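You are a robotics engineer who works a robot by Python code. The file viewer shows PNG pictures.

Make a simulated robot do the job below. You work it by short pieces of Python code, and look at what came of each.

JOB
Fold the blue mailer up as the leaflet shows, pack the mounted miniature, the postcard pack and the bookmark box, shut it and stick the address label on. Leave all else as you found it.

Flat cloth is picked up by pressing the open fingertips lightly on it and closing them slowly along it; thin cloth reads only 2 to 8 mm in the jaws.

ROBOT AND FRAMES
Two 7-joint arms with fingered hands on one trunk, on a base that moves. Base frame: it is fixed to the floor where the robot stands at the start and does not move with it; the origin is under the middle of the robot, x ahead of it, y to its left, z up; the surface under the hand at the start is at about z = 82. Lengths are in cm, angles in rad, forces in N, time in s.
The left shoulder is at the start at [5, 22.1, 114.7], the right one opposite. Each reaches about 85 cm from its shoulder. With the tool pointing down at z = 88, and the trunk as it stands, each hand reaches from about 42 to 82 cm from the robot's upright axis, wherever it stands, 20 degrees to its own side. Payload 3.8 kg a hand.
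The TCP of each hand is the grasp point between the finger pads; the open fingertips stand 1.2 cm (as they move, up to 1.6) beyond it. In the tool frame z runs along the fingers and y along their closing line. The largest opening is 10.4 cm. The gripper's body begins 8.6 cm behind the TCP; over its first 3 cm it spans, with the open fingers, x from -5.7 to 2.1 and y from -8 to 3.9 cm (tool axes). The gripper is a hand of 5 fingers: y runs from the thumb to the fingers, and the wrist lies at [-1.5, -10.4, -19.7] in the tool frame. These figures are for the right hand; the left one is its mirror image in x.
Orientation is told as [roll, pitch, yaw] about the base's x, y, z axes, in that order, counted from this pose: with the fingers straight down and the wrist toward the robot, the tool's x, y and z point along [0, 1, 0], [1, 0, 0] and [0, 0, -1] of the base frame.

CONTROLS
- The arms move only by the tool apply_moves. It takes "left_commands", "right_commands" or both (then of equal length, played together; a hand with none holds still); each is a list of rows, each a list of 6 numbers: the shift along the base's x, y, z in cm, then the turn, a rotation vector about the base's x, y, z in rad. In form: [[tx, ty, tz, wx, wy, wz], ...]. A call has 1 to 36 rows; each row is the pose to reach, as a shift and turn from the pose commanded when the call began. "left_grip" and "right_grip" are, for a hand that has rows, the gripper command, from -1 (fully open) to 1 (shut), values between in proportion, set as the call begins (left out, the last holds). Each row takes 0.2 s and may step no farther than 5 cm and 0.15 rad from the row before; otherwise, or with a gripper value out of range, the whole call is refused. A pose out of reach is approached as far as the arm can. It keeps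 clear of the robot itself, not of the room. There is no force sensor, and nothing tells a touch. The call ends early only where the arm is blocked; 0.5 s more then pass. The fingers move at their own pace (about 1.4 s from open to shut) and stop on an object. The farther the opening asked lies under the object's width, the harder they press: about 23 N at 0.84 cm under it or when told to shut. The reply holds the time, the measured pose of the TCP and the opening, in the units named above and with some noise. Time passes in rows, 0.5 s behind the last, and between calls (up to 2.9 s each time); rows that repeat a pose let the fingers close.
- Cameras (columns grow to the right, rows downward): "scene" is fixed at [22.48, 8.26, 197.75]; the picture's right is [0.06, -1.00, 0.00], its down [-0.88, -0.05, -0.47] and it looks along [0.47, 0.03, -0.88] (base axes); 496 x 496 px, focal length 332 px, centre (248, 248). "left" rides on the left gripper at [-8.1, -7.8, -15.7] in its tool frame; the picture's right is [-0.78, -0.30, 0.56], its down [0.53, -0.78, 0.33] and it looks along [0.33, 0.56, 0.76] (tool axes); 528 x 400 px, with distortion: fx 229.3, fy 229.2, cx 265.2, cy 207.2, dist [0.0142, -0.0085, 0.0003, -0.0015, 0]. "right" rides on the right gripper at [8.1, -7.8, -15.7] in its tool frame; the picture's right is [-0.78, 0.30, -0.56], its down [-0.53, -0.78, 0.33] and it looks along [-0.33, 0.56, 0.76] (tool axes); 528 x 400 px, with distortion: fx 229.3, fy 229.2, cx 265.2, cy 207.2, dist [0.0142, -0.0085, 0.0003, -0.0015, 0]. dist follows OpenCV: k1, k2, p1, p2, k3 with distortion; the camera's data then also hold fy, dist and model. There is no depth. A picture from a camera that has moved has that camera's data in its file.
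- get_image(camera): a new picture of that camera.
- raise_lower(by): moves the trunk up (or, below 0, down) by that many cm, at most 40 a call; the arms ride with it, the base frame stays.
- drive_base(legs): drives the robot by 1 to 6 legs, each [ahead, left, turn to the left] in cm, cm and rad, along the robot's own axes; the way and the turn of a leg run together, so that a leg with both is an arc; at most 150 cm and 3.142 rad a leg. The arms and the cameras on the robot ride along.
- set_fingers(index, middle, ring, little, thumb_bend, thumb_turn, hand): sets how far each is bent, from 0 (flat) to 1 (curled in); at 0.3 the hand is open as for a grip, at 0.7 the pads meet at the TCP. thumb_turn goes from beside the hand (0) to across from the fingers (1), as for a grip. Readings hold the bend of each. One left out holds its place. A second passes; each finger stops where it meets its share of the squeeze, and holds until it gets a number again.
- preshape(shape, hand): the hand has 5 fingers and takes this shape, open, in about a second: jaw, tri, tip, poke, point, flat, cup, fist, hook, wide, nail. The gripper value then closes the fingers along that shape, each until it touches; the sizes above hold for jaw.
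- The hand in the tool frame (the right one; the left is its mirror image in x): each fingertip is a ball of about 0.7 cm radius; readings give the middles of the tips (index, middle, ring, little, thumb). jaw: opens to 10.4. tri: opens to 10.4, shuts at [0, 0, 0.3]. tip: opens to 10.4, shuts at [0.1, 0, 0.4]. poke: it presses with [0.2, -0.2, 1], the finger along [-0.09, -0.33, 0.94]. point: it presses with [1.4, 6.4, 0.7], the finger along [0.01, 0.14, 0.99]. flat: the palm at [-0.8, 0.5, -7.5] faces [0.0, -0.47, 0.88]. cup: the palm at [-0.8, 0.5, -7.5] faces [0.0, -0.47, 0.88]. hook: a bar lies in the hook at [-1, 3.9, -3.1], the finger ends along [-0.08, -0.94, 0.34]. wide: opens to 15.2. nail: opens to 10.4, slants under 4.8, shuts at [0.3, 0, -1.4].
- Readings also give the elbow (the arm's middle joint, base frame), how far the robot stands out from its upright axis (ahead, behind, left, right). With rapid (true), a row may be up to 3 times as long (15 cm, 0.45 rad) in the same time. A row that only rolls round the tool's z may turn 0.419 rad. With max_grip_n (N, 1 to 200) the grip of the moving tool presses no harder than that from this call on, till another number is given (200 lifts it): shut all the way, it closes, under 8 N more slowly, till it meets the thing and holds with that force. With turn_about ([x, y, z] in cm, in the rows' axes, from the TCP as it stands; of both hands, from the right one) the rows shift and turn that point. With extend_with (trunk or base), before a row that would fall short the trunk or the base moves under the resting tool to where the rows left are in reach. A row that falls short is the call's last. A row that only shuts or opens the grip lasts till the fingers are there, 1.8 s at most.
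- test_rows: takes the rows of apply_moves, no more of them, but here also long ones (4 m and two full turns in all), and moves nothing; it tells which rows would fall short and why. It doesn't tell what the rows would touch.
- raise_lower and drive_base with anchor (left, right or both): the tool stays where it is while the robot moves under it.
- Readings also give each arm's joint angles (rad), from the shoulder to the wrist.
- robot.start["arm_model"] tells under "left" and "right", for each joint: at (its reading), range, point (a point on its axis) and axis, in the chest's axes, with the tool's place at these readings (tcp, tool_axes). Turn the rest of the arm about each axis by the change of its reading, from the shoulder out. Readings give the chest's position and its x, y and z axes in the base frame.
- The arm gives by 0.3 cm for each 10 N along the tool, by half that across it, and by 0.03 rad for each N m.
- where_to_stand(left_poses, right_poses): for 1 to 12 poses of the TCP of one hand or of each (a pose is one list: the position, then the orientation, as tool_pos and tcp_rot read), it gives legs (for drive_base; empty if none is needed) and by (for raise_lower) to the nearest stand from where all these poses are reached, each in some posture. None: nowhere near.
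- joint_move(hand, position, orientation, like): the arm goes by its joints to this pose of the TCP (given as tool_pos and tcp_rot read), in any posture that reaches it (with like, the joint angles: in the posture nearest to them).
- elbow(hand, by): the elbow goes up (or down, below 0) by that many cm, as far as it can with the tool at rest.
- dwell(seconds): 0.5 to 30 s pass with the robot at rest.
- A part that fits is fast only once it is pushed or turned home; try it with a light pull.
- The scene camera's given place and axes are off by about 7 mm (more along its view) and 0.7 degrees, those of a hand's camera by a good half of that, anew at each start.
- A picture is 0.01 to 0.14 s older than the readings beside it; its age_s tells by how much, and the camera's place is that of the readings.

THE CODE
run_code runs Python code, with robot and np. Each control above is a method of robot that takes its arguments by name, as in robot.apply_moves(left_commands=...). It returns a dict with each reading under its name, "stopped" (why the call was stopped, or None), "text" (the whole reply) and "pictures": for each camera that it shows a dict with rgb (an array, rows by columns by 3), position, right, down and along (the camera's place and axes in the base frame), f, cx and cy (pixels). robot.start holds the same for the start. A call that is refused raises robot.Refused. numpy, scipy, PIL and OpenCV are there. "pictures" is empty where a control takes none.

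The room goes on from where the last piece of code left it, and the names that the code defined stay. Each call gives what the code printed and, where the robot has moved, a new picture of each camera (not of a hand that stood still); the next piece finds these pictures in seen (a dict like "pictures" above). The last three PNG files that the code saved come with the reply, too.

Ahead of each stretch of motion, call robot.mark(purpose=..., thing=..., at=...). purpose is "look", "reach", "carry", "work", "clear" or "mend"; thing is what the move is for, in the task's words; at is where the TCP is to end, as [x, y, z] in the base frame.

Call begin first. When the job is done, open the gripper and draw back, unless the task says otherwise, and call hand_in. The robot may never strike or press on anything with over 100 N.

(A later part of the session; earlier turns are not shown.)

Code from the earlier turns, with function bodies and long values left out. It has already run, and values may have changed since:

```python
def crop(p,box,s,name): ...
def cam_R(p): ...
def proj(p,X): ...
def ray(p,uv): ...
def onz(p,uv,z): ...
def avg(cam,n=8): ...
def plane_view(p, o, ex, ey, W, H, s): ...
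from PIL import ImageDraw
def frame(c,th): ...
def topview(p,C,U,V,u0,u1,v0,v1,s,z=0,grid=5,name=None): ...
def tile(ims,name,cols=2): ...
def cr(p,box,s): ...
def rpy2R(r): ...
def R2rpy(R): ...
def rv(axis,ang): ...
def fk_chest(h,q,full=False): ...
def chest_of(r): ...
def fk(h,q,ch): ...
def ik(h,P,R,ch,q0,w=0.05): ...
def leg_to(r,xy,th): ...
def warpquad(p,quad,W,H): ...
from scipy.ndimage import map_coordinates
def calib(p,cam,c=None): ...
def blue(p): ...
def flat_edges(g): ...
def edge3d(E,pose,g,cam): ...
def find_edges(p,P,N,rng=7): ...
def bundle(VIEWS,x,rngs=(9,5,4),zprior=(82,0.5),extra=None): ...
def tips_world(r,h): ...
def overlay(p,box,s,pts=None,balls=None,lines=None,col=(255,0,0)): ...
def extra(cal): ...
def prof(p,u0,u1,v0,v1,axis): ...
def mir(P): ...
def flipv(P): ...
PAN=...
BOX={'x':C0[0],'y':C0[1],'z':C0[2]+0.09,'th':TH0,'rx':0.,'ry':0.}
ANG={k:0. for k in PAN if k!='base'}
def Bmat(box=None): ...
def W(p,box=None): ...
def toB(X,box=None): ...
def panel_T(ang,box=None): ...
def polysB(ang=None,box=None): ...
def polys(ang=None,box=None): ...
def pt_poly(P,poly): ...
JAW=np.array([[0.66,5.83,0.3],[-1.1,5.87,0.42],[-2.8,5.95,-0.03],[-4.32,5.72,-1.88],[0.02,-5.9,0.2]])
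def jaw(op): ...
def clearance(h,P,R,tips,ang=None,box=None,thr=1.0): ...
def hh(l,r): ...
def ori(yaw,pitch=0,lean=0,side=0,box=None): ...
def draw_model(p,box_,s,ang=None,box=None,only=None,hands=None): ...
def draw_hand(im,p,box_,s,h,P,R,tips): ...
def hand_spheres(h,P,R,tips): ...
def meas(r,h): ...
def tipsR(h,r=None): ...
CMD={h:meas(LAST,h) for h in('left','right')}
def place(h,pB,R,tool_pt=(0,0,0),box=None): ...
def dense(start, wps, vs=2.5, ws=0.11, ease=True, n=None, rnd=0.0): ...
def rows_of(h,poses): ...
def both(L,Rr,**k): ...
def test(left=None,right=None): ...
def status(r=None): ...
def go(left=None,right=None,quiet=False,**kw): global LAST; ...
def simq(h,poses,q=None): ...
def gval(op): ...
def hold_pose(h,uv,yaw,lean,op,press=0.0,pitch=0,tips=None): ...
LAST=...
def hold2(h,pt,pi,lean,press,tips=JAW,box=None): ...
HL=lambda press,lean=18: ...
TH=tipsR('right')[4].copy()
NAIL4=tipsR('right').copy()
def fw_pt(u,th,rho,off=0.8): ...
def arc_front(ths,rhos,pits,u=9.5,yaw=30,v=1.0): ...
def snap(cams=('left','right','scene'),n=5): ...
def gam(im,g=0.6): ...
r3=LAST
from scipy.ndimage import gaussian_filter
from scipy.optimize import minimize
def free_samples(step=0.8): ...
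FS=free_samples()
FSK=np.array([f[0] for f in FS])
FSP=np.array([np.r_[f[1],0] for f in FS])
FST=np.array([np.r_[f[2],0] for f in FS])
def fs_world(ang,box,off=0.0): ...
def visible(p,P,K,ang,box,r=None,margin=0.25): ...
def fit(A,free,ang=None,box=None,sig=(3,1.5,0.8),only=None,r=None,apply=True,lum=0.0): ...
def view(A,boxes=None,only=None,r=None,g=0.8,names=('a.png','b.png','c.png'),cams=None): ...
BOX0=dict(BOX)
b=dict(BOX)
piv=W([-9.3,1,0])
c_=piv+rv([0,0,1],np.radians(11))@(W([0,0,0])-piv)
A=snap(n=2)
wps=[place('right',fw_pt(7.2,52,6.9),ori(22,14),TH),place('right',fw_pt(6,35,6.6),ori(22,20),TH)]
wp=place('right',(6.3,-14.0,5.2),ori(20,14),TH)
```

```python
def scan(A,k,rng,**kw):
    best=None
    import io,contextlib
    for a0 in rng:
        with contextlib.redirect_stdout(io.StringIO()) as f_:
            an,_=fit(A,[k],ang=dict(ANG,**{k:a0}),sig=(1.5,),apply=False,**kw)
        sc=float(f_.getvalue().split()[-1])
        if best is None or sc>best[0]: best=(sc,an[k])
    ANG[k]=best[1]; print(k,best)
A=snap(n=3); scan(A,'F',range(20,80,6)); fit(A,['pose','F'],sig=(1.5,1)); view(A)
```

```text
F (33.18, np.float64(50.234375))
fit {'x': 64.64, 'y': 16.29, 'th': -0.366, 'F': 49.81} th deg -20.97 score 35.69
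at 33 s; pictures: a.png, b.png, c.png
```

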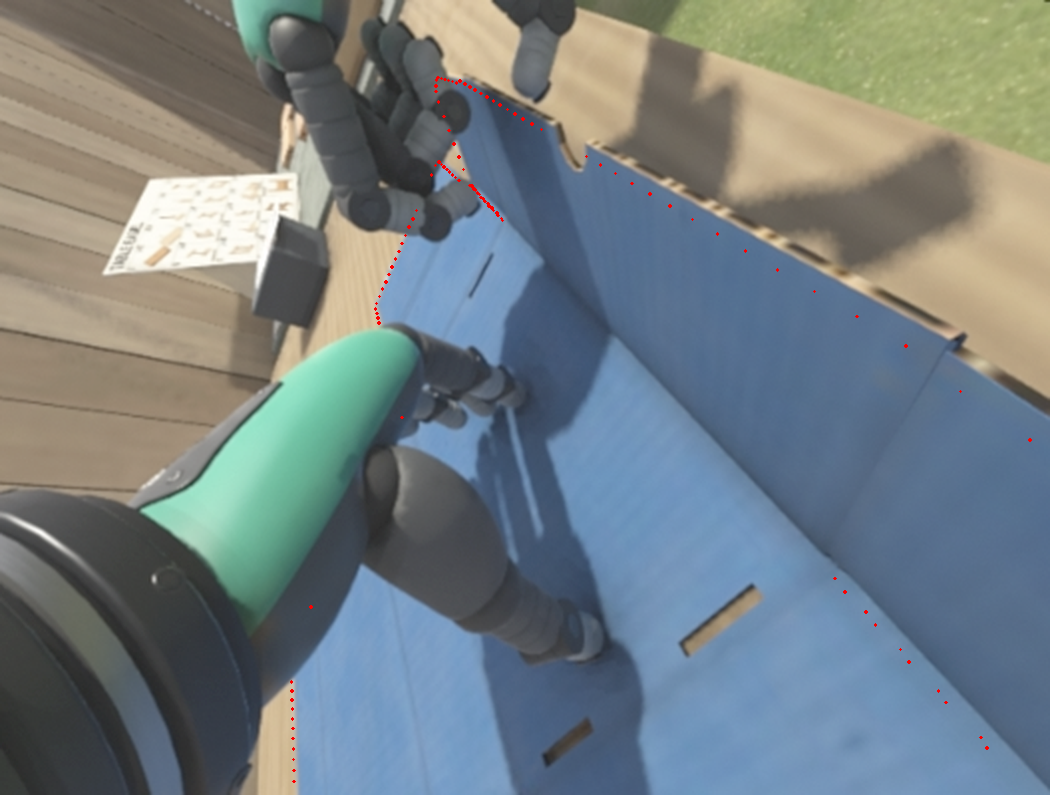

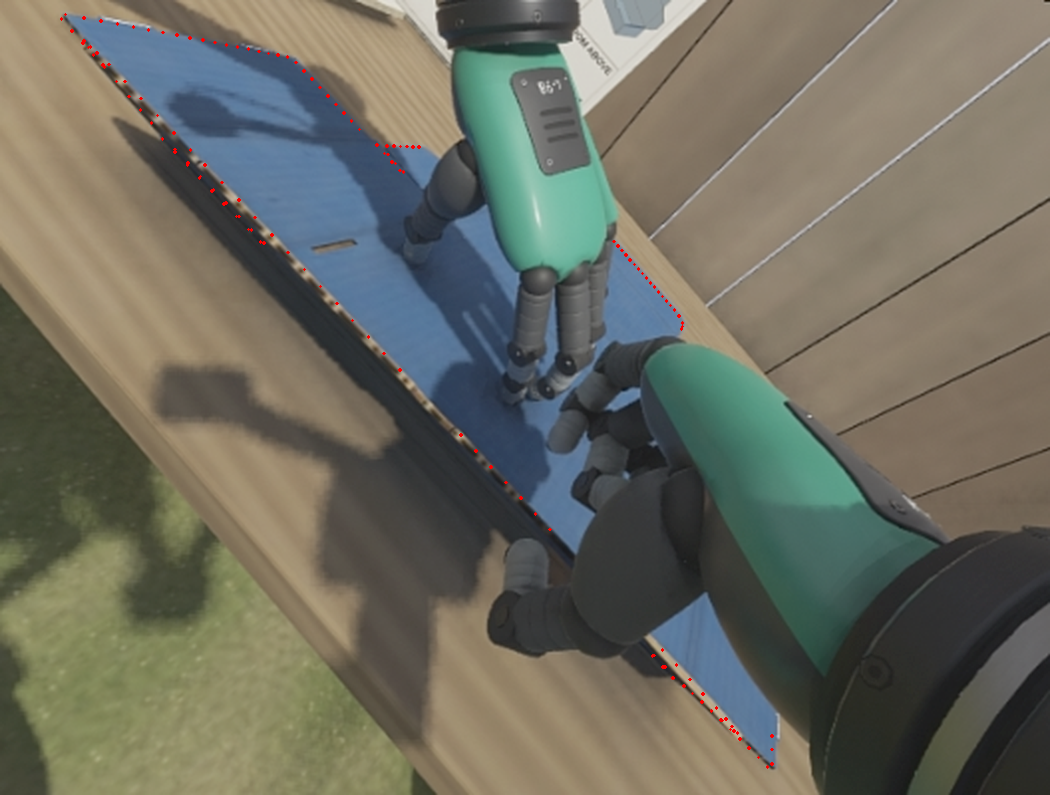

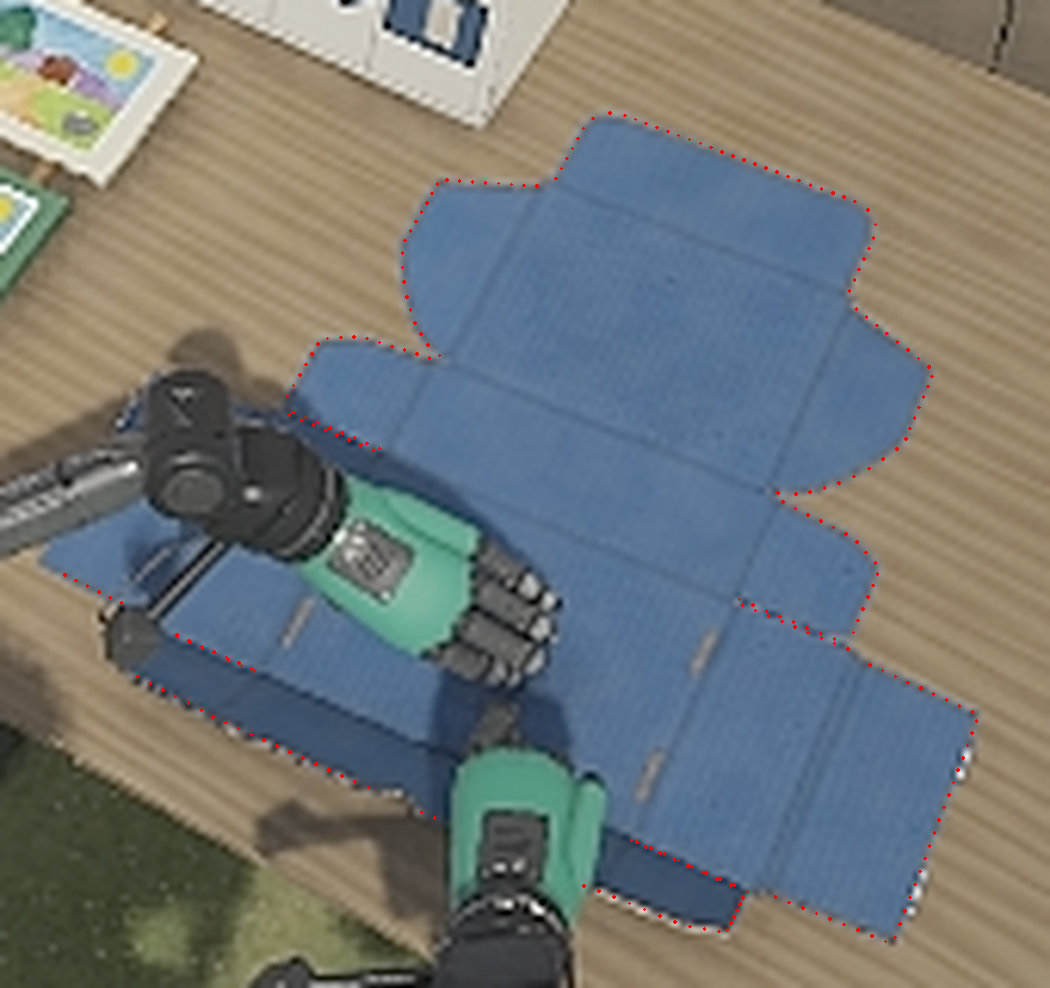

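```python
Ar3={c:calib(p,c) for c,p in r3['pictures'].items()}
b=dict(BOX); b['th']-=np.radians(2)
an,bb=fit(Ar3,['pose','F'],ang=dict(ANG,F=78),box=b,sig=(5,3,1.5),r=r3,apply=False)
fit({'left':A['left']},['F'],sig=(3,1.5),apply=False)
HL=lambda press,lean=2: hold2('left',(-7.5,4.4),(4.2,3.8),lean,press)
for th,pit in((50,30),(90,38),(125,42)):
    wp=place('right',fw_pt(2.2,th,6.1,1.0),ori(22,pit),TH)
    print(th,clearance('right',*wp,NAIL4,dict(ANG,F=th)),hh((*HL(0.3),JAW),(*wp,NAIL4)),clearance('left',*HL(0),JAW,dict(ANG,F=th)),simq('right',dense(CMD['right'],[wp])))
```

```text
fit {'x': 64.64, 'y': 16.29, 'th': -0.401, 'F': 78.0} th deg -22.97 score -0.0
fit {'F': 46.35} th deg -20.97 score 3.87
50 {('F', 'thumb'): 0.22} (8.3, 'index', 'middle') {('base', 'index'): 0.0, ('base', 'middle'): -0.06, ('base', 'ring'): 0.45, ('base', 'thumb'): 0.0, ('B', 'ring'): 0.55, ('tbl', 'index'): 0.17, ('tbl', 'middle'): 0.11, ('tbl', 'ring'): 0.62, ('tbl', 'thumb'): 0.17} (array([ 0.21,  0.48, -0.52,  2.17,  0.27, -0.79,  0.22]), np.float64(0.0))
90 {('F', 'thumb'): 0.22} (5.7, 'index', 'index') {('base', 'index'): 0.0, ('base', 'middle'): -0.06, ('base', 'ring'): 0.45, ('base', 'thumb'): 0.0, ('B', 'ring'): 0.55, ('tbl', 'index'): 0.17, ('tbl', 'middle'): 0.11, ('tbl', 'ring'): 0.62, ('tbl', 'thumb'): 0.17} (array([ 0.26,  0.43, -0.5 ,  2.09,  0.28, -0.65,  0.18]), np.float64(0.0))
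125 {('F', 'thumb'): 0.22} (2.3, 'index', 'index') {('base', 'index'): 0.0, ('base', 'middle'): -0.06, ('base', 'ring'): 0.45, ('base', 'thumb'): 0.0, ('B', 'ring'): 0.55, ('tbl', 'index'): 0.17, ('tbl', 'middle'): 0.11, ('tbl', 'ring'): 0.62, ('tbl', 'thumb'): 0.17} (array([ 0.33,  0.39, -0.52,  1.95,  0.31, -0.52,  0.14]), np.float64(0.0))
at 33 s; pictures: none, as the robot has not moved
```

```python
def up(p,dz): return (p[0]+[0,0,dz],p[1])
L=[up(CMD['left'],1.6)+(1.0,),up(HL(0),1.3)+(2.0,),HL(0.65)+(0.7,)]
Rr=[place('right',fw_pt(2.4,40,6.3,1.0),ori(22,30),TH)+(1.0,)]
Lp,Rp=both(L,Rr)
robot.mark(purpose='mend',thing='hold on the base of the blue mailer',at=[float(v) for v in Lp[-1][0]])
r=go(Lp,Rp)
def arcF(ths): return [place('right',fw_pt(2.2,t,6.1,1.0),ori(22,np.interp(t,[40,90,125],[30,38,42])),TH) for t in ths]
Rp=dense(CMD['right'],arcF(np.linspace(50,122,9)),vs=1.3)
robot.mark(purpose='work',thing='front wall of the blue mailer',at=[float(v) for v in Rp[-1][0]])
r=go(right=Rp); rT=LAST; AT=snap(n=1)
r=go(right=dense(CMD['right'],arcF(np.linspace(110,66,5)),vs=1.6))
```

```text
NOTE ["left joints allow a turn about the tool's z of: [0.349, -2.793]", "right joints allow a turn about the tool's z of: [0.698, -5.061]"]
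left tcpB [-1.51  4.32  1.42] err [ 0.11 -0.11  1.02] [ 0.011 -0.021 -0.004] w 10.16 jaw q [1.11, 0.188, -0.71, 0.977, 1.203, -1.293, -0.993] elb [-30. -22.  18.]
   tipsB [[4.28, 3.7, 1.3], [4.32, 5.42, 1.26], [4.5, 7.12, 1.78], [4.12, 8.55, 3.63], [-7.62, 4.37, 1.12]]
   tips [[-0.63, 5.79, 0.27], [1.09, 5.82, 0.39], [2.81, 6.02, -0.05], [4.32, 5.69, -1.85], [0.04, -6.11, 0.11]] [0.3, 0.31, 0.3, 0.3, 0.28, 0.97]
right tcpB [  1.32 -10.13   3.26] err [ 0.04  0.08 -0.04] [ 0.002 -0.004 -0.   ] w 4.05 nail q [0.175, 0.494, -0.511, 2.187, 0.26, -0.768, 0.216] elb [ 25. -55.   6.]
   tipsB [[0.49, -8.71, 5.84], [3.15, -12.31, 7.19], [4.79, -12.34, 7.65], [6.01, -12.34, 8.19], [2.45, -13.14, 3.12]]
   tips [[0.22, 2.7, -1.42], [-0.9, -0.38, -4.76], [-2.41, -0.7, -5.47], [-3.55, -0.83, -6.16], [0.08, -2.85, -1.49]] [0.64, 0.93, 0.95, 0.96, 0.43, 1.0]
t 35.8 stopped None chest [15.96, 45.9, 115.11]
NOTE ["right joints allow a turn about the tool's z of: [0.524, -0.524]"]
left tcpB [-1.53  4.63  1.18] err [0.09 0.19 0.78] [ 0.015 -0.011  0.006] w 9.47 jaw q [1.11, 0.188, -0.712, 0.979, 1.194, -1.29, -0.983] elb [-30. -22.  18.]
   tipsB [[4.27, 4.06, 1.0], [4.55, 5.94, 1.04], [4.46, 7.48, 1.49], [4.08, 8.9, 3.35], [-7.37, 4.63, 0.92]]
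   tips [[-0.63, 5.79, 0.27], [1.25, 6.09, 0.33], [2.81, 6.02, -0.05], [4.32, 5.69, -1.85], [0.05, -5.84, 0.14]] [0.3, 0.29, 0.3, 0.3, 0.35, 0.98]
right tcpB [ 1.11 -2.58  6.49] err [ 0.01 -0.04  0.15] [0.001 0.    0.002] w 4.09 nail q [0.332, 0.417, -0.527, 1.976, 0.304, -0.534, 0.173] elb [ 24. -50.   6.]
   tipsB [[0.5, -1.67, 9.34], [3.24, -5.43, 9.79], [4.91, -5.52, 10.1], [6.18, -5.61, 10.53], [2.01, -5.55, 5.87]]
   tips [[0.22, 2.7, -1.42], [-0.9, -0.38, -4.76], [-2.41, -0.7, -5.47], [-3.55, -0.83, -6.16], [0.29, -2.72, -1.6]] [0.64, 0.93, 0.95, 0.96, 0.44, 1.0]
t 38.1 stopped None chest [15.96, 45.86, 115.11]
NOTE ["right joints allow a turn about the tool's z of: [0.524, -5.061]"]
left tcpB [-1.51  4.58  1.33] err [0.1  0.15 0.93] [ 0.014 -0.018  0.007] w 9.39 jaw q [1.11, 0.188, -0.71, 0.983, 1.196, -1.286, -0.981] elb [-30. -22.  18.]
   tipsB [[4.29, 4.02, 1.19], [4.47, 5.77, 1.18], [4.47, 7.44, 1.68], [4.07, 8.86, 3.54], [-7.43, 4.43, 1.04]]
   tips [[-0.63, 5.79, 0.27], [1.12, 5.99, 0.37], [2.81, 6.02, -0.05], [4.32, 5.69, -1.85], [-0.1, -5.92, 0.12]] [0.3, 0.3, 0.3, 0.3, 0.38, 0.97]
right tcpB [ 1.05 -8.16  5.5 ] err [-0.03  0.02  0.11] [ 0.005 -0.002 -0.002] w 4.08 nail q [0.216, 0.466, -0.506, 2.161, 0.26, -0.723, 0.211] elb [ 24. -53.   6.]
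   tipsB [[0.31, -6.92, 8.19], [2.96, -10.57, 9.32], [4.64, -10.67, 9.62], [5.88, -10.7, 10.12], [1.97, -11.06, 5.04]]
   tips [[0.22, 2.7, -1.42], [-0.88, -0.28, -4.82], [-2.41, -0.7, -5.47], [-3.55, -0.83, -6.16], [0.23, -2.76, -1.34]] [0.64, 0.93, 0.95, 0.96, 0.43, 1.0]
t 40.4 stopped None chest [15.97, 45.85, 115.11]
at 41 s; pictures: scene, right, left
```

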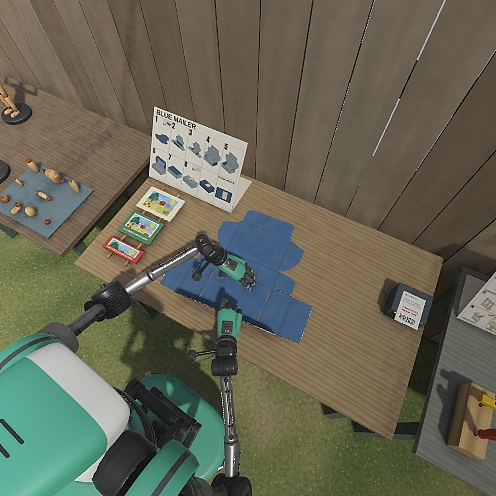

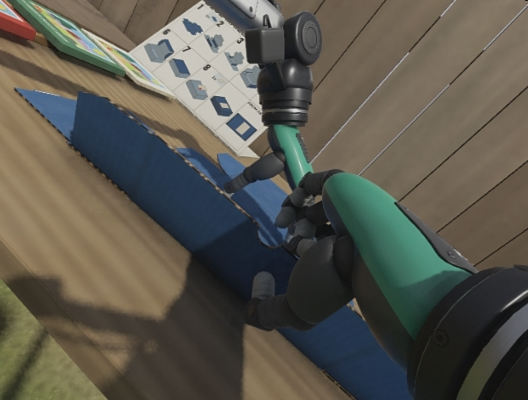

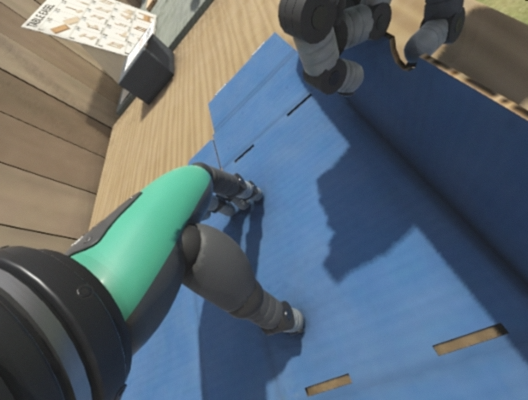

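```python
A=snap(n=3)
fit({'scene':A['scene']},['pose'],sig=(4,2,1),only=['T','Wr','Wl','Ir','Il','EBr','EBl'])
scan(A,'F',range(60,110,6)); fit(A,['pose','F'],sig=(1.5,1))
an,bb=fit(AT,['pose','F'],ang=dict(ANG,F=117),sig=(5,3,1.5),r=rT,apply=False)
view(A,cams=['left','right'])
tile([AT['left']['rgb'],AT['right']['rgb']],'c.png')
```

```text
fit {'x': 64.65, 'y': 16.01, 'th': -0.35} th deg -20.05 score 18.05
F (37.08, np.float64(75.75))
fit {'x': 64.79, 'y': 16.02, 'th': -0.356, 'F': 75.62} th deg -20.39 score 42.11
fit {'x': 64.63, 'y': 16.08, 'th': -0.353, 'F': 119.94} th deg -20.22 score 28.49
at 45 s; pictures: a.png, b.png, c.png
```

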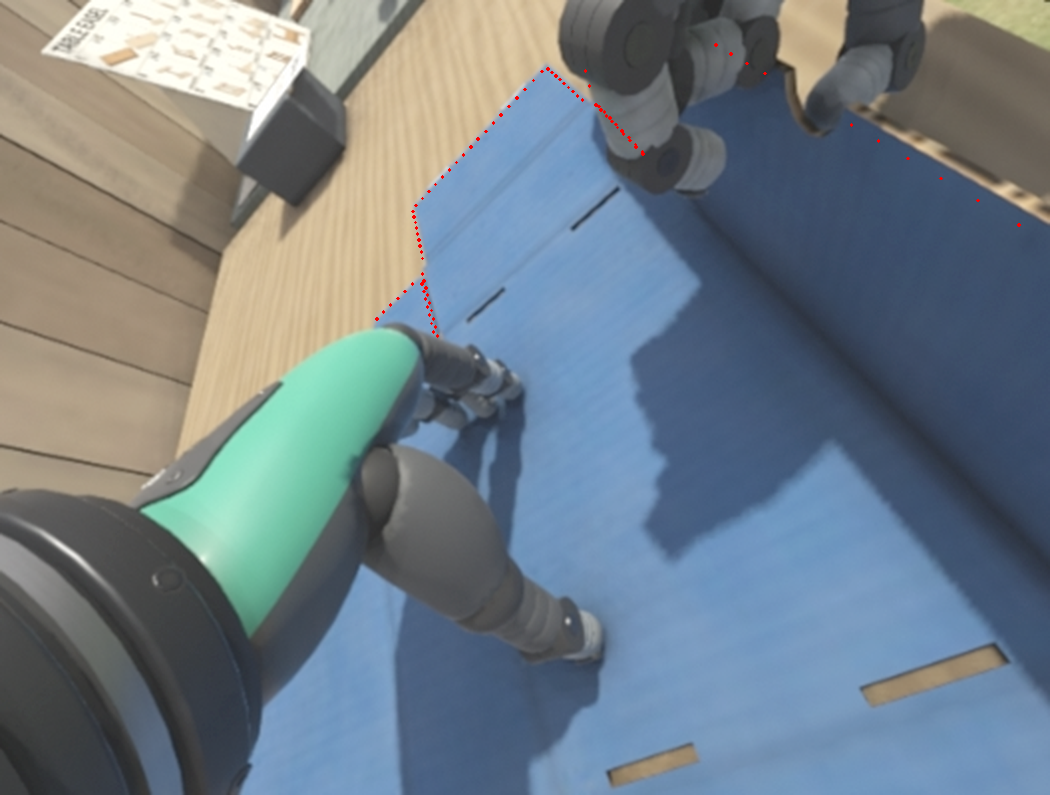

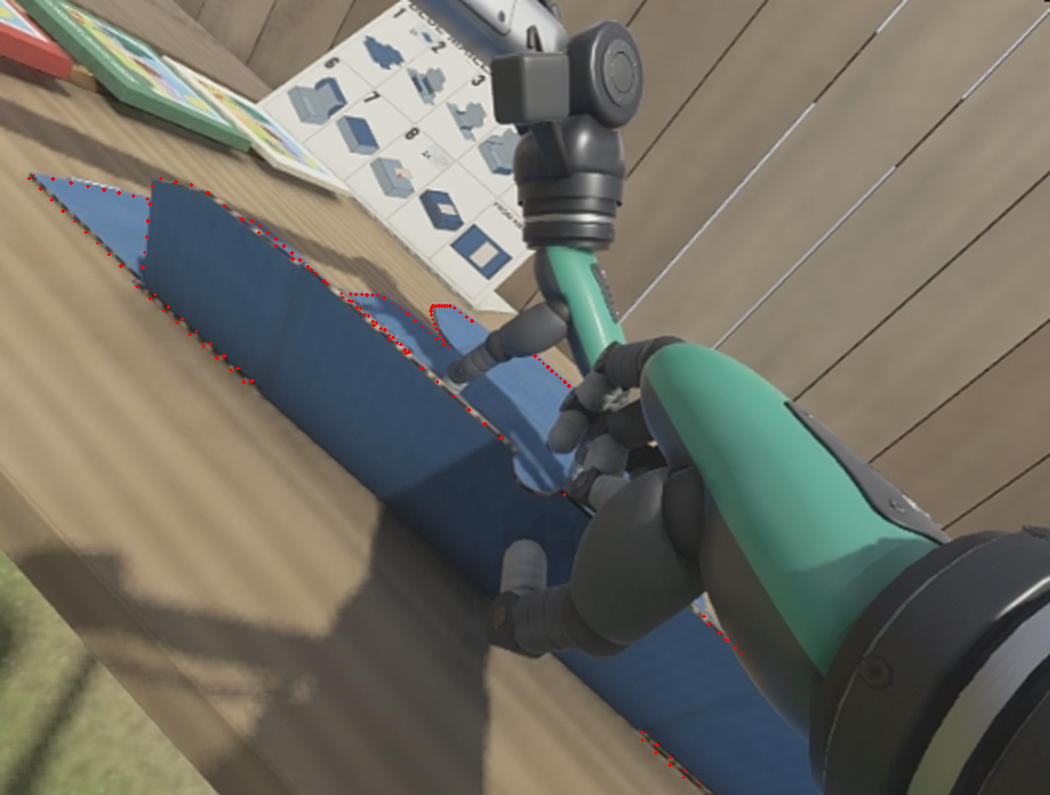

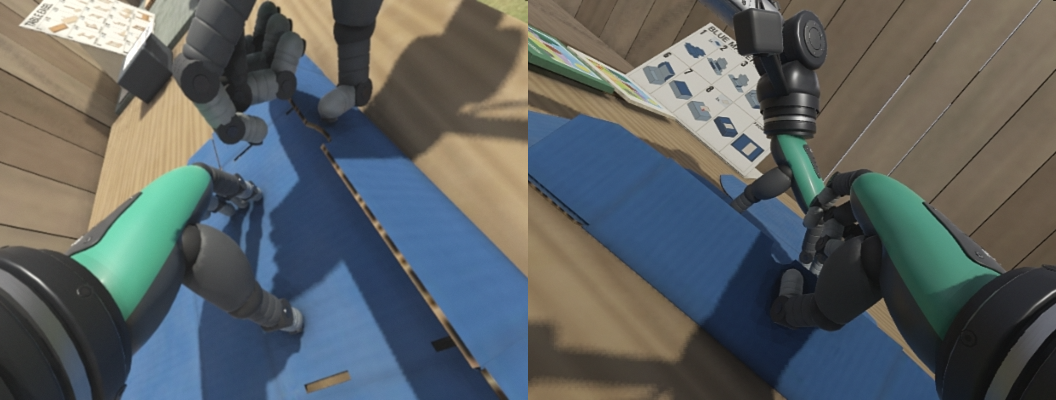

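```python
wp=place('right',(2.2,-11.0,6.3),ori(22,42),TH)
robot.mark(purpose='clear',thing='front wall of the blue mailer',at=[float(v) for v in wp[0]])
r=go(right=dense(CMD['right'],[wp],vs=1.0))
A=snap(n=2); scan(A,'F',range(66,100,5)); fit(A,['F'],sig=(1.5,1)); fit({'left':A['left']},['F'],sig=(3,1.5),apply=False); view(A,cams=['left','right'])
```

```text
NOTE ["right joints allow a turn about the tool's z of: [0.524, -0.698]"]
left tcpB [-1.6   4.28  1.2 ] err [0.18 0.07 0.8 ] [ 0.012 -0.015  0.007] w 9.39 jaw q [1.108, 0.188, -0.712, 0.984, 1.196, -1.288, -0.979] elb [-31. -22.  18.]
   tipsB [[4.2, 3.66, 1.04], [4.29, 5.41, 0.99], [4.42, 7.08, 1.53], [4.04, 8.51, 3.38], [-7.55, 4.26, 0.98]]
   tips [[-0.63, 5.79, 0.27], [1.12, 5.88, 0.41], [2.81, 6.02, -0.05], [4.32, 5.69, -1.85], [-0.02, -5.96, 0.07]] [0.3, 0.3, 0.3, 0.3, 0.38, 0.97]
right tcpB [ 1.09 -7.96  7.05] err [-0.02  0.17  0.03] [-0.001 -0.    -0.007] w 4.08 nail q [0.162, 0.482, -0.475, 2.164, 0.253, -0.546, 0.202] elb [ 24. -56.   6.]
   tipsB [[0.49, -7.06, 9.91], [3.16, -10.79, 10.25], [4.87, -10.96, 10.65], [6.13, -11.06, 11.07], [1.96, -10.79, 6.2]]
   tips [[0.22, 2.7, -1.42], [-0.89, -0.38, -4.65], [-2.41, -0.7, -5.47], [-3.55, -0.83, -6.16], [0.23, -2.76, -1.34]] [0.64, 0.93, 0.95, 0.96, 0.43, 1.0]
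t 46.7 stopped None chest [16.06, 45.85, 115.18]
F (36.51, np.float64(75.5625))
fit {'F': 75.53} th deg -20.39 score 39.5
fit {'F': 73.23} th deg -20.39 score 4.01
at 48 s; pictures: scene, right, a.png, b.png
```

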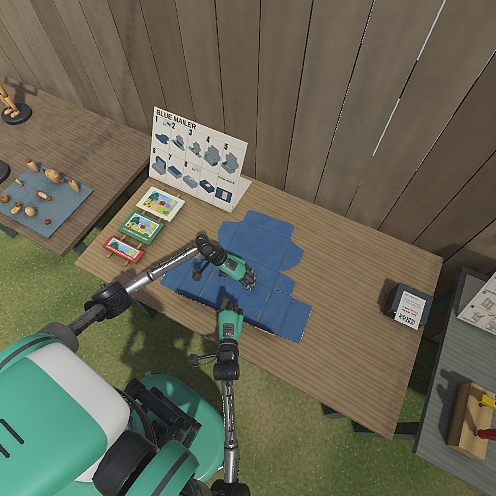

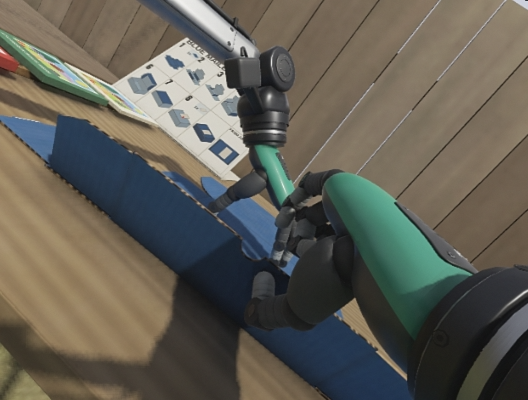

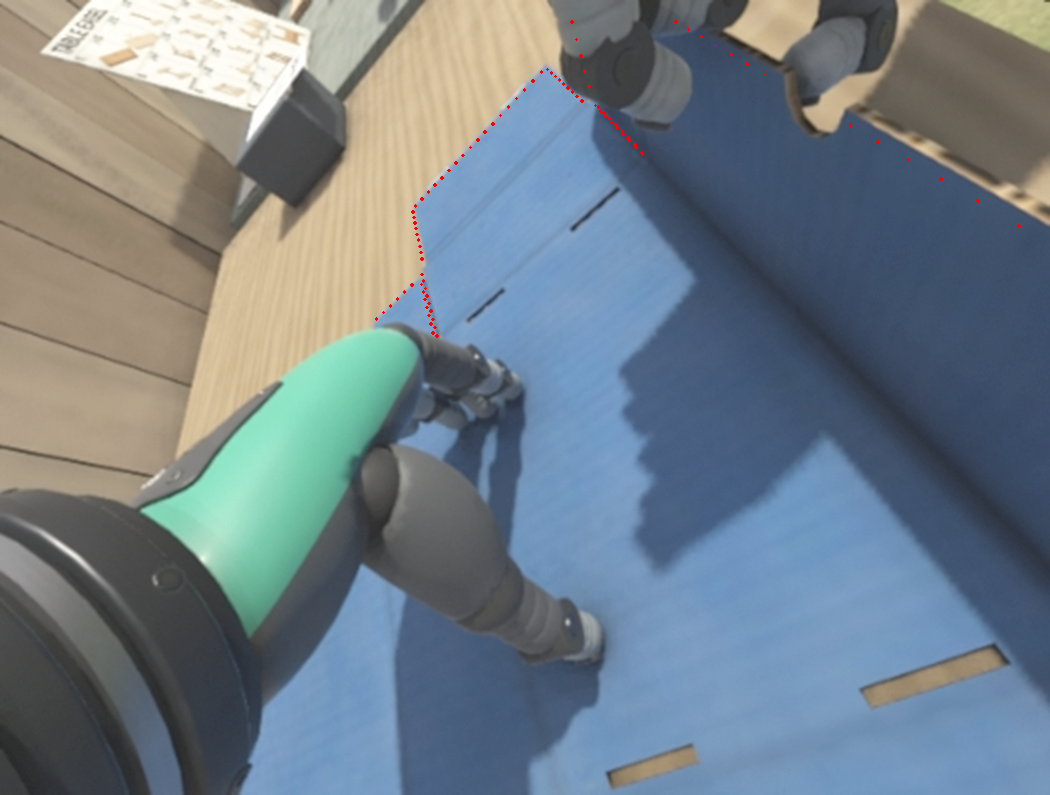

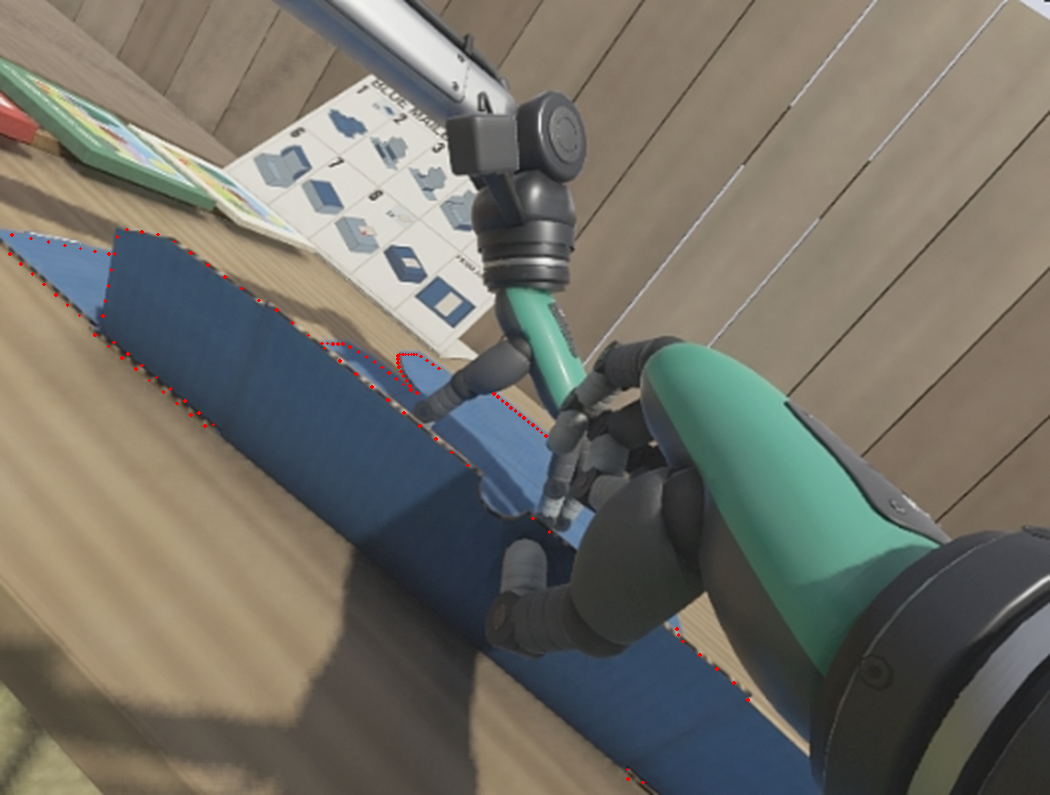

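```python
def arcF(ths): return [place('right',fw_pt(2.4,t,np.interp(t,[75,143],[6.3,5.9]),np.interp(t,[90,143],[1.0,0.95])),ori(22,np.interp(t,[75,120,143],[42,44,44])),TH) for t in ths]
ths=np.linspace(85,144,8); wps=arcF(ths); Lm=meas(LAST,'left')
for t,w in list(zip(ths,wps))[-3:]: print(round(t),clearance('right',*w,NAIL4,dict(ANG,F=t)),hh((*Lm,tipsR('left')),(*w,NAIL4)),clearance('left',*Lm,tipsR('left'),dict(ANG,F=t)))
Rp=dense(CMD['right'],wps,vs=1.3); test(right=Rp)
```

```text
127 {('F', 'thumb'): 0.18} (2.0, 'index', 'index') {('base', 'index'): 0.26, ('base', 'middle'): 0.21, ('base', 'ring'): 0.75, ('base', 'thumb'): 0.2, ('B', 'ring'): 0.89, ('tbl', 'index'): 0.43, ('tbl', 'middle'): 0.38, ('tbl', 'ring'): 0.92, ('tbl', 'thumb'): 0.37}
136 {('F', 'thumb'): 0.18} (1.3, 'index', 'index') {('base', 'index'): 0.26, ('base', 'middle'): 0.21, ('base', 'ring'): 0.75, ('base', 'thumb'): 0.2, ('B', 'ring'): 0.89, ('tbl', 'index'): 0.43, ('tbl', 'middle'): 0.38, ('tbl', 'ring'): 0.92, ('tbl', 'thumb'): 0.37}
144 {('F', 'thumb'): 0.17} (0.8, 'index', 'index') {('base', 'index'): 0.26, ('base', 'middle'): 0.21, ('base', 'ring'): 0.75, ('base', 'thumb'): 0.2, ('B', 'ring'): 0.89, ('tbl', 'index'): 0.43, ('tbl', 'middle'): 0.38, ('tbl', 'ring'): 0.92, ('tbl', 'thumb'): 0.37}
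TEST every row is in reach
right fingertips at the last pose, as now bent (base frame): [[64.6, 15.3, 89.9], [60.1, 14.0, 90.1], [59.4, 12.4, 90.4], [58.9, 11.3, 90.9], [60.6, 15.2, 86.0]]
at 50 s; pictures: scene
```

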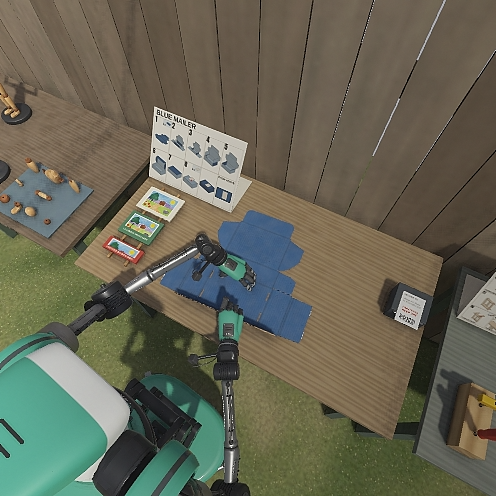

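```python
robot.mark(purpose='work',thing='front wall of the blue mailer',at=[float(v) for v in Rp[-1][0]])
r=go(right=Rp,quiet=True); rT=LAST; AT=snap(n=1)
back=[place('right',fw_pt(2.4,t,ro,0.95),ori(22,44),TH) for t,ro in((130,6.3),(115,6.7),(100,7.0),(85,7.3),(75,7.8))]
r=go(right=dense(CMD['right'],back,vs=1.6))
A=snap(n=2); scan(A,'F',range(72,105,5)); fit(A,['pose','F'],sig=(1.5,1)); fit({'left':A['left']},['F'],sig=(3,1.5),apply=False)
fit(AT,['pose','F'],ang=dict(ANG,F=141),sig=(4,2,1.5),r=rT,apply=False)
view(A,cams=['left','right']); tile([AT['left']['rgb'],AT['right']['rgb']],'c.png')
```

```text
NOTE ["right joints allow a turn about the tool's z of: [0.524, -0.524]"]
NOTE ["right joints allow a turn about the tool's z of: [0.524, -0.698]"]
left tcpB [-1.61  4.33  1.31] err [0.16 0.11 0.91] [ 0.014 -0.017  0.004] w 9.25 jaw q [1.112, 0.188, -0.712, 0.981, 1.196, -1.292, -0.983] elb [-31. -22.  18.]
   tipsB [[4.18, 3.69, 1.16], [4.19, 5.47, 1.13], [4.41, 7.11, 1.65], [4.03, 8.53, 3.51], [-7.33, 4.32, 1.06]]
   tips [[-0.63, 5.79, 0.27], [1.15, 5.79, 0.39], [2.81, 6.02, -0.05], [4.32, 5.69, -1.85], [-0.03, -5.72, 0.09]] [0.3, 0.31, 0.3, 0.3, 0.38, 0.97]
right tcpB [ 1.34 -7.83  8.06] err [0.02 0.   0.  ] [0.002 0.    0.   ] w 4.07 nail q [0.162, 0.49, -0.464, 2.169, 0.264, -0.513, 0.201] elb [ 25. -56.   6.]
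   tipsB [[0.77, -7.03, 10.96], [3.47, -10.75, 11.13], [5.18, -10.92, 11.5], [6.46, -11.03, 11.9], [2.34, -10.69, 7.18]]
   tips [[0.22, 2.7, -1.42], [-0.89, -0.38, -4.65], [-2.41, -0.7, -5.47], [-3.55, -0.83, -6.16], [0.14, -2.79, -1.48]] [0.64, 0.93, 0.95, 0.96, 0.43, 1.0]
t 54.6 stopped None chest [16.07, 45.95, 115.21]
F (32.83, np.float64(75.625))
fit {'x': 64.89, 'y': 16.02, 'th': -0.351, 'F': 75.33} th deg -20.1 score 35.89
fit {'F': 97.08} th deg -20.1 score 5.47
fit {'x': 64.79, 'y': 15.98, 'th': -0.348, 'F': 134.45} th deg -19.93 score 25.22
at 56 s; pictures: scene, right, a.png, b.png, c.png
```

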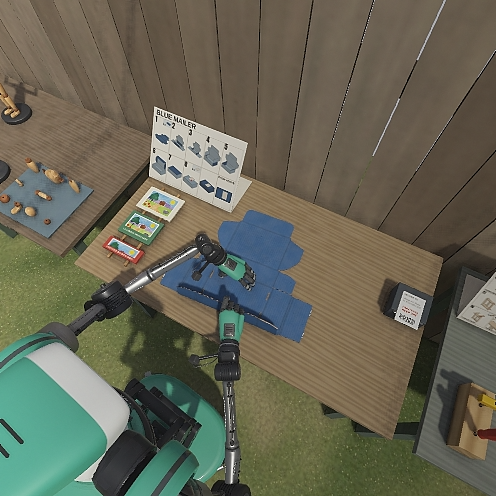

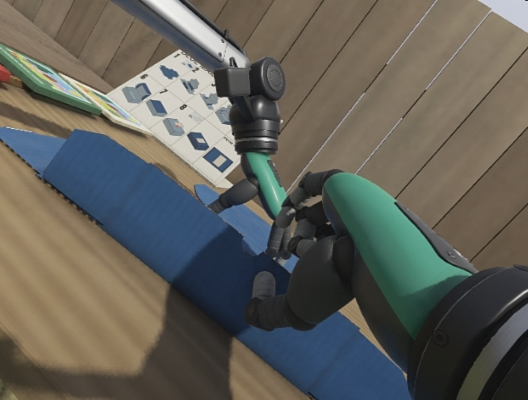

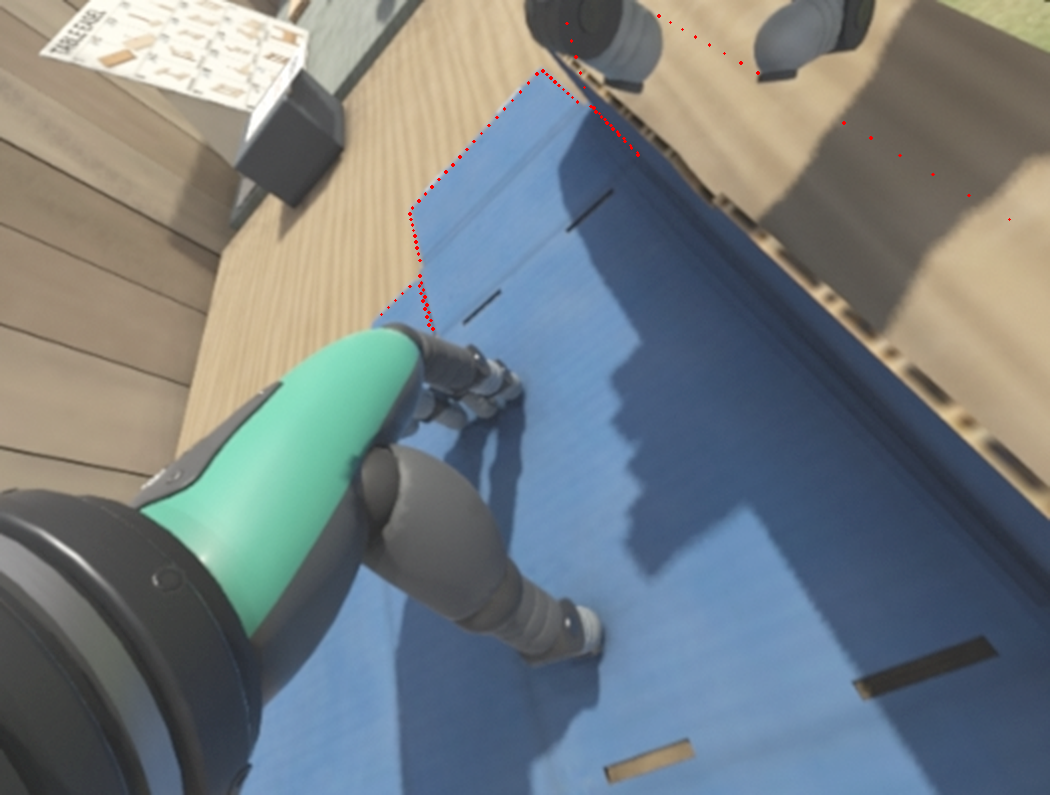

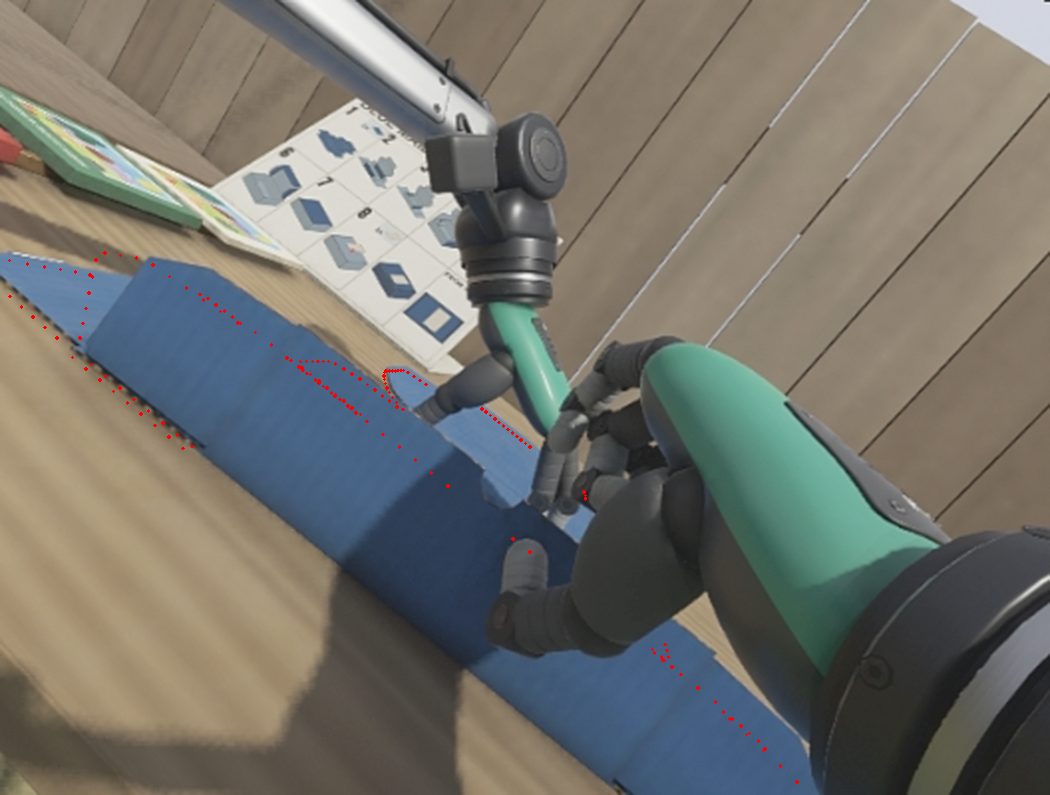

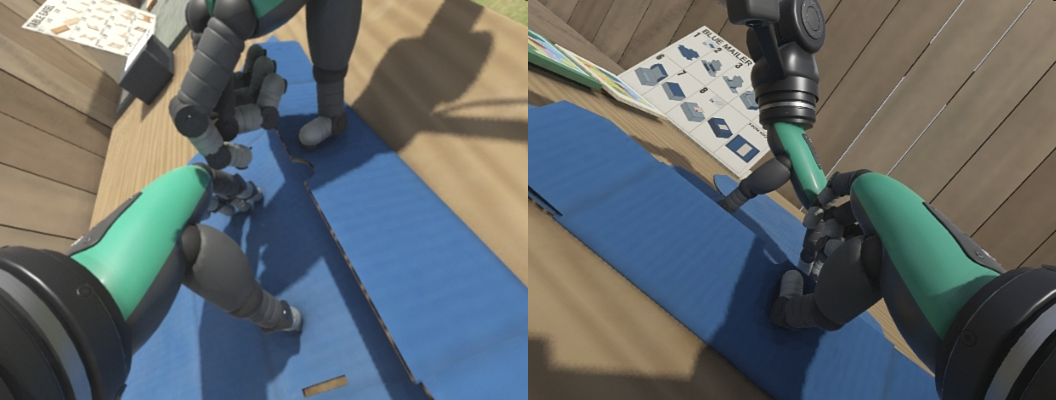

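```python
def score(A,ang,box=None,r=None,only=None,s=1.0,lum=0.0,cache={}):
    box=box or BOX; P,D=fs_world(ang,box,0.05); tot=0;n=0
    for c,p in A.items():
        key=(id(p),s,lum)
        if key not in cache:
            B_=np.clip(blue(p),-0.15,0.25)+lum*np.log(p['rgb'].astype(float).sum(2)+20); gx=gaussian_filter(B_,0.7,order=(0,1)); gy=gaussian_filter(B_,0.7,order=(1,0)); ss=s*(0.6 if c=='scene' else 1.2)
            cache[key]=(p,gaussian_filter(gx*gx,ss),gaussian_filter(gx*gy,ss),gaussian_filter(gy*gy,ss))
        _,xx,xy,yy=cache[key]; m=np.isin(FSK,only) if only is not None else np.ones(len(P),bool)
        Pm,Dm=P[m],D[m]; v=visible(p,Pm,FSK[m],ang,box,r)
        if not v.any(): continue
        uv=proj(p,Pm[v]); t=proj(p,Pm[v]+0.1*Dm[v])-uv; t/=np.linalg.norm(t,axis=1)[:,None]+1e-9; nx,ny=t[:,1],-t[:,0]; f=lambda im:map_coordinates(im,[uv[:,1],uv[:,0]],order=1,mode='nearest')
        tot+=np.sqrt(np.maximum(f(xx)*(nx*nx-ny*ny)+4*f(xy)*nx*ny+f(yy)*(ny*ny-nx*nx),0)+1e-5).sum(); n+=v.sum()
    return tot/(n+8)
def desc(k):
    out=[k]
    for j in PAN:
        if PAN[j][0] in out and j not in out: out.append(j)
    return out
def scan(A,k,lo,hi,step=1.5,r=None,apply=True,only=None,ang=None,lum=0.0):
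    xs=np.arange(lo,hi+.01,step); base=ang or ANG; sc=np.array([score(A,dict(base,**{k:x}),r=r,only=only or desc(k),lum=lum) for x in xs]); i=sc.argmax()
    pk=[j for j in range(len(xs)) if sc[j]>=sc[max(j-1,0)] and sc[j]>=sc[min(j+1,len(xs)-1)]]; pk=sorted(pk,key=lambda j:-sc[j])[:3]
    print(k,[(float(xs[j]),round(float(sc[j]),3)) for j in pk])
    if apply: ANG[k]=float(xs[i])
    return xs[i]
scan(A,'F',70,110); fit(A,['pose','F'],sig=(1.5,1))
for c in A: scan({c:A[c]},'F',85,110,1,apply=False)
for c in AT: scan({c:AT[c]},'F',125,155,1,apply=False,r=rT)
view(A)
```

```text
F [(76.0, 0.067), (97.0, 0.05), (101.5, 0.042)]
fit {'x': 64.89, 'y': 16.02, 'th': -0.351, 'F': 75.35} th deg -20.09 score 35.89
F [(97.0, 0.044), (102.0, 0.017), (106.0, 0.009)]
F [(106.0, 0.048)]
F [(94.0, 0.054), (99.0, 0.051), (85.0, 0.041)]
F [(134.0, 0.029), (125.0, 0.005), (144.0, 0.003)]
F [(125.0, 0.031), (135.0, 0.019), (153.0, 0.007)]
F [(129.0, 0.025), (127.0, 0.025), (139.0, 0.024)]
at 56 s; pictures: a.png, b.png, c.png
```

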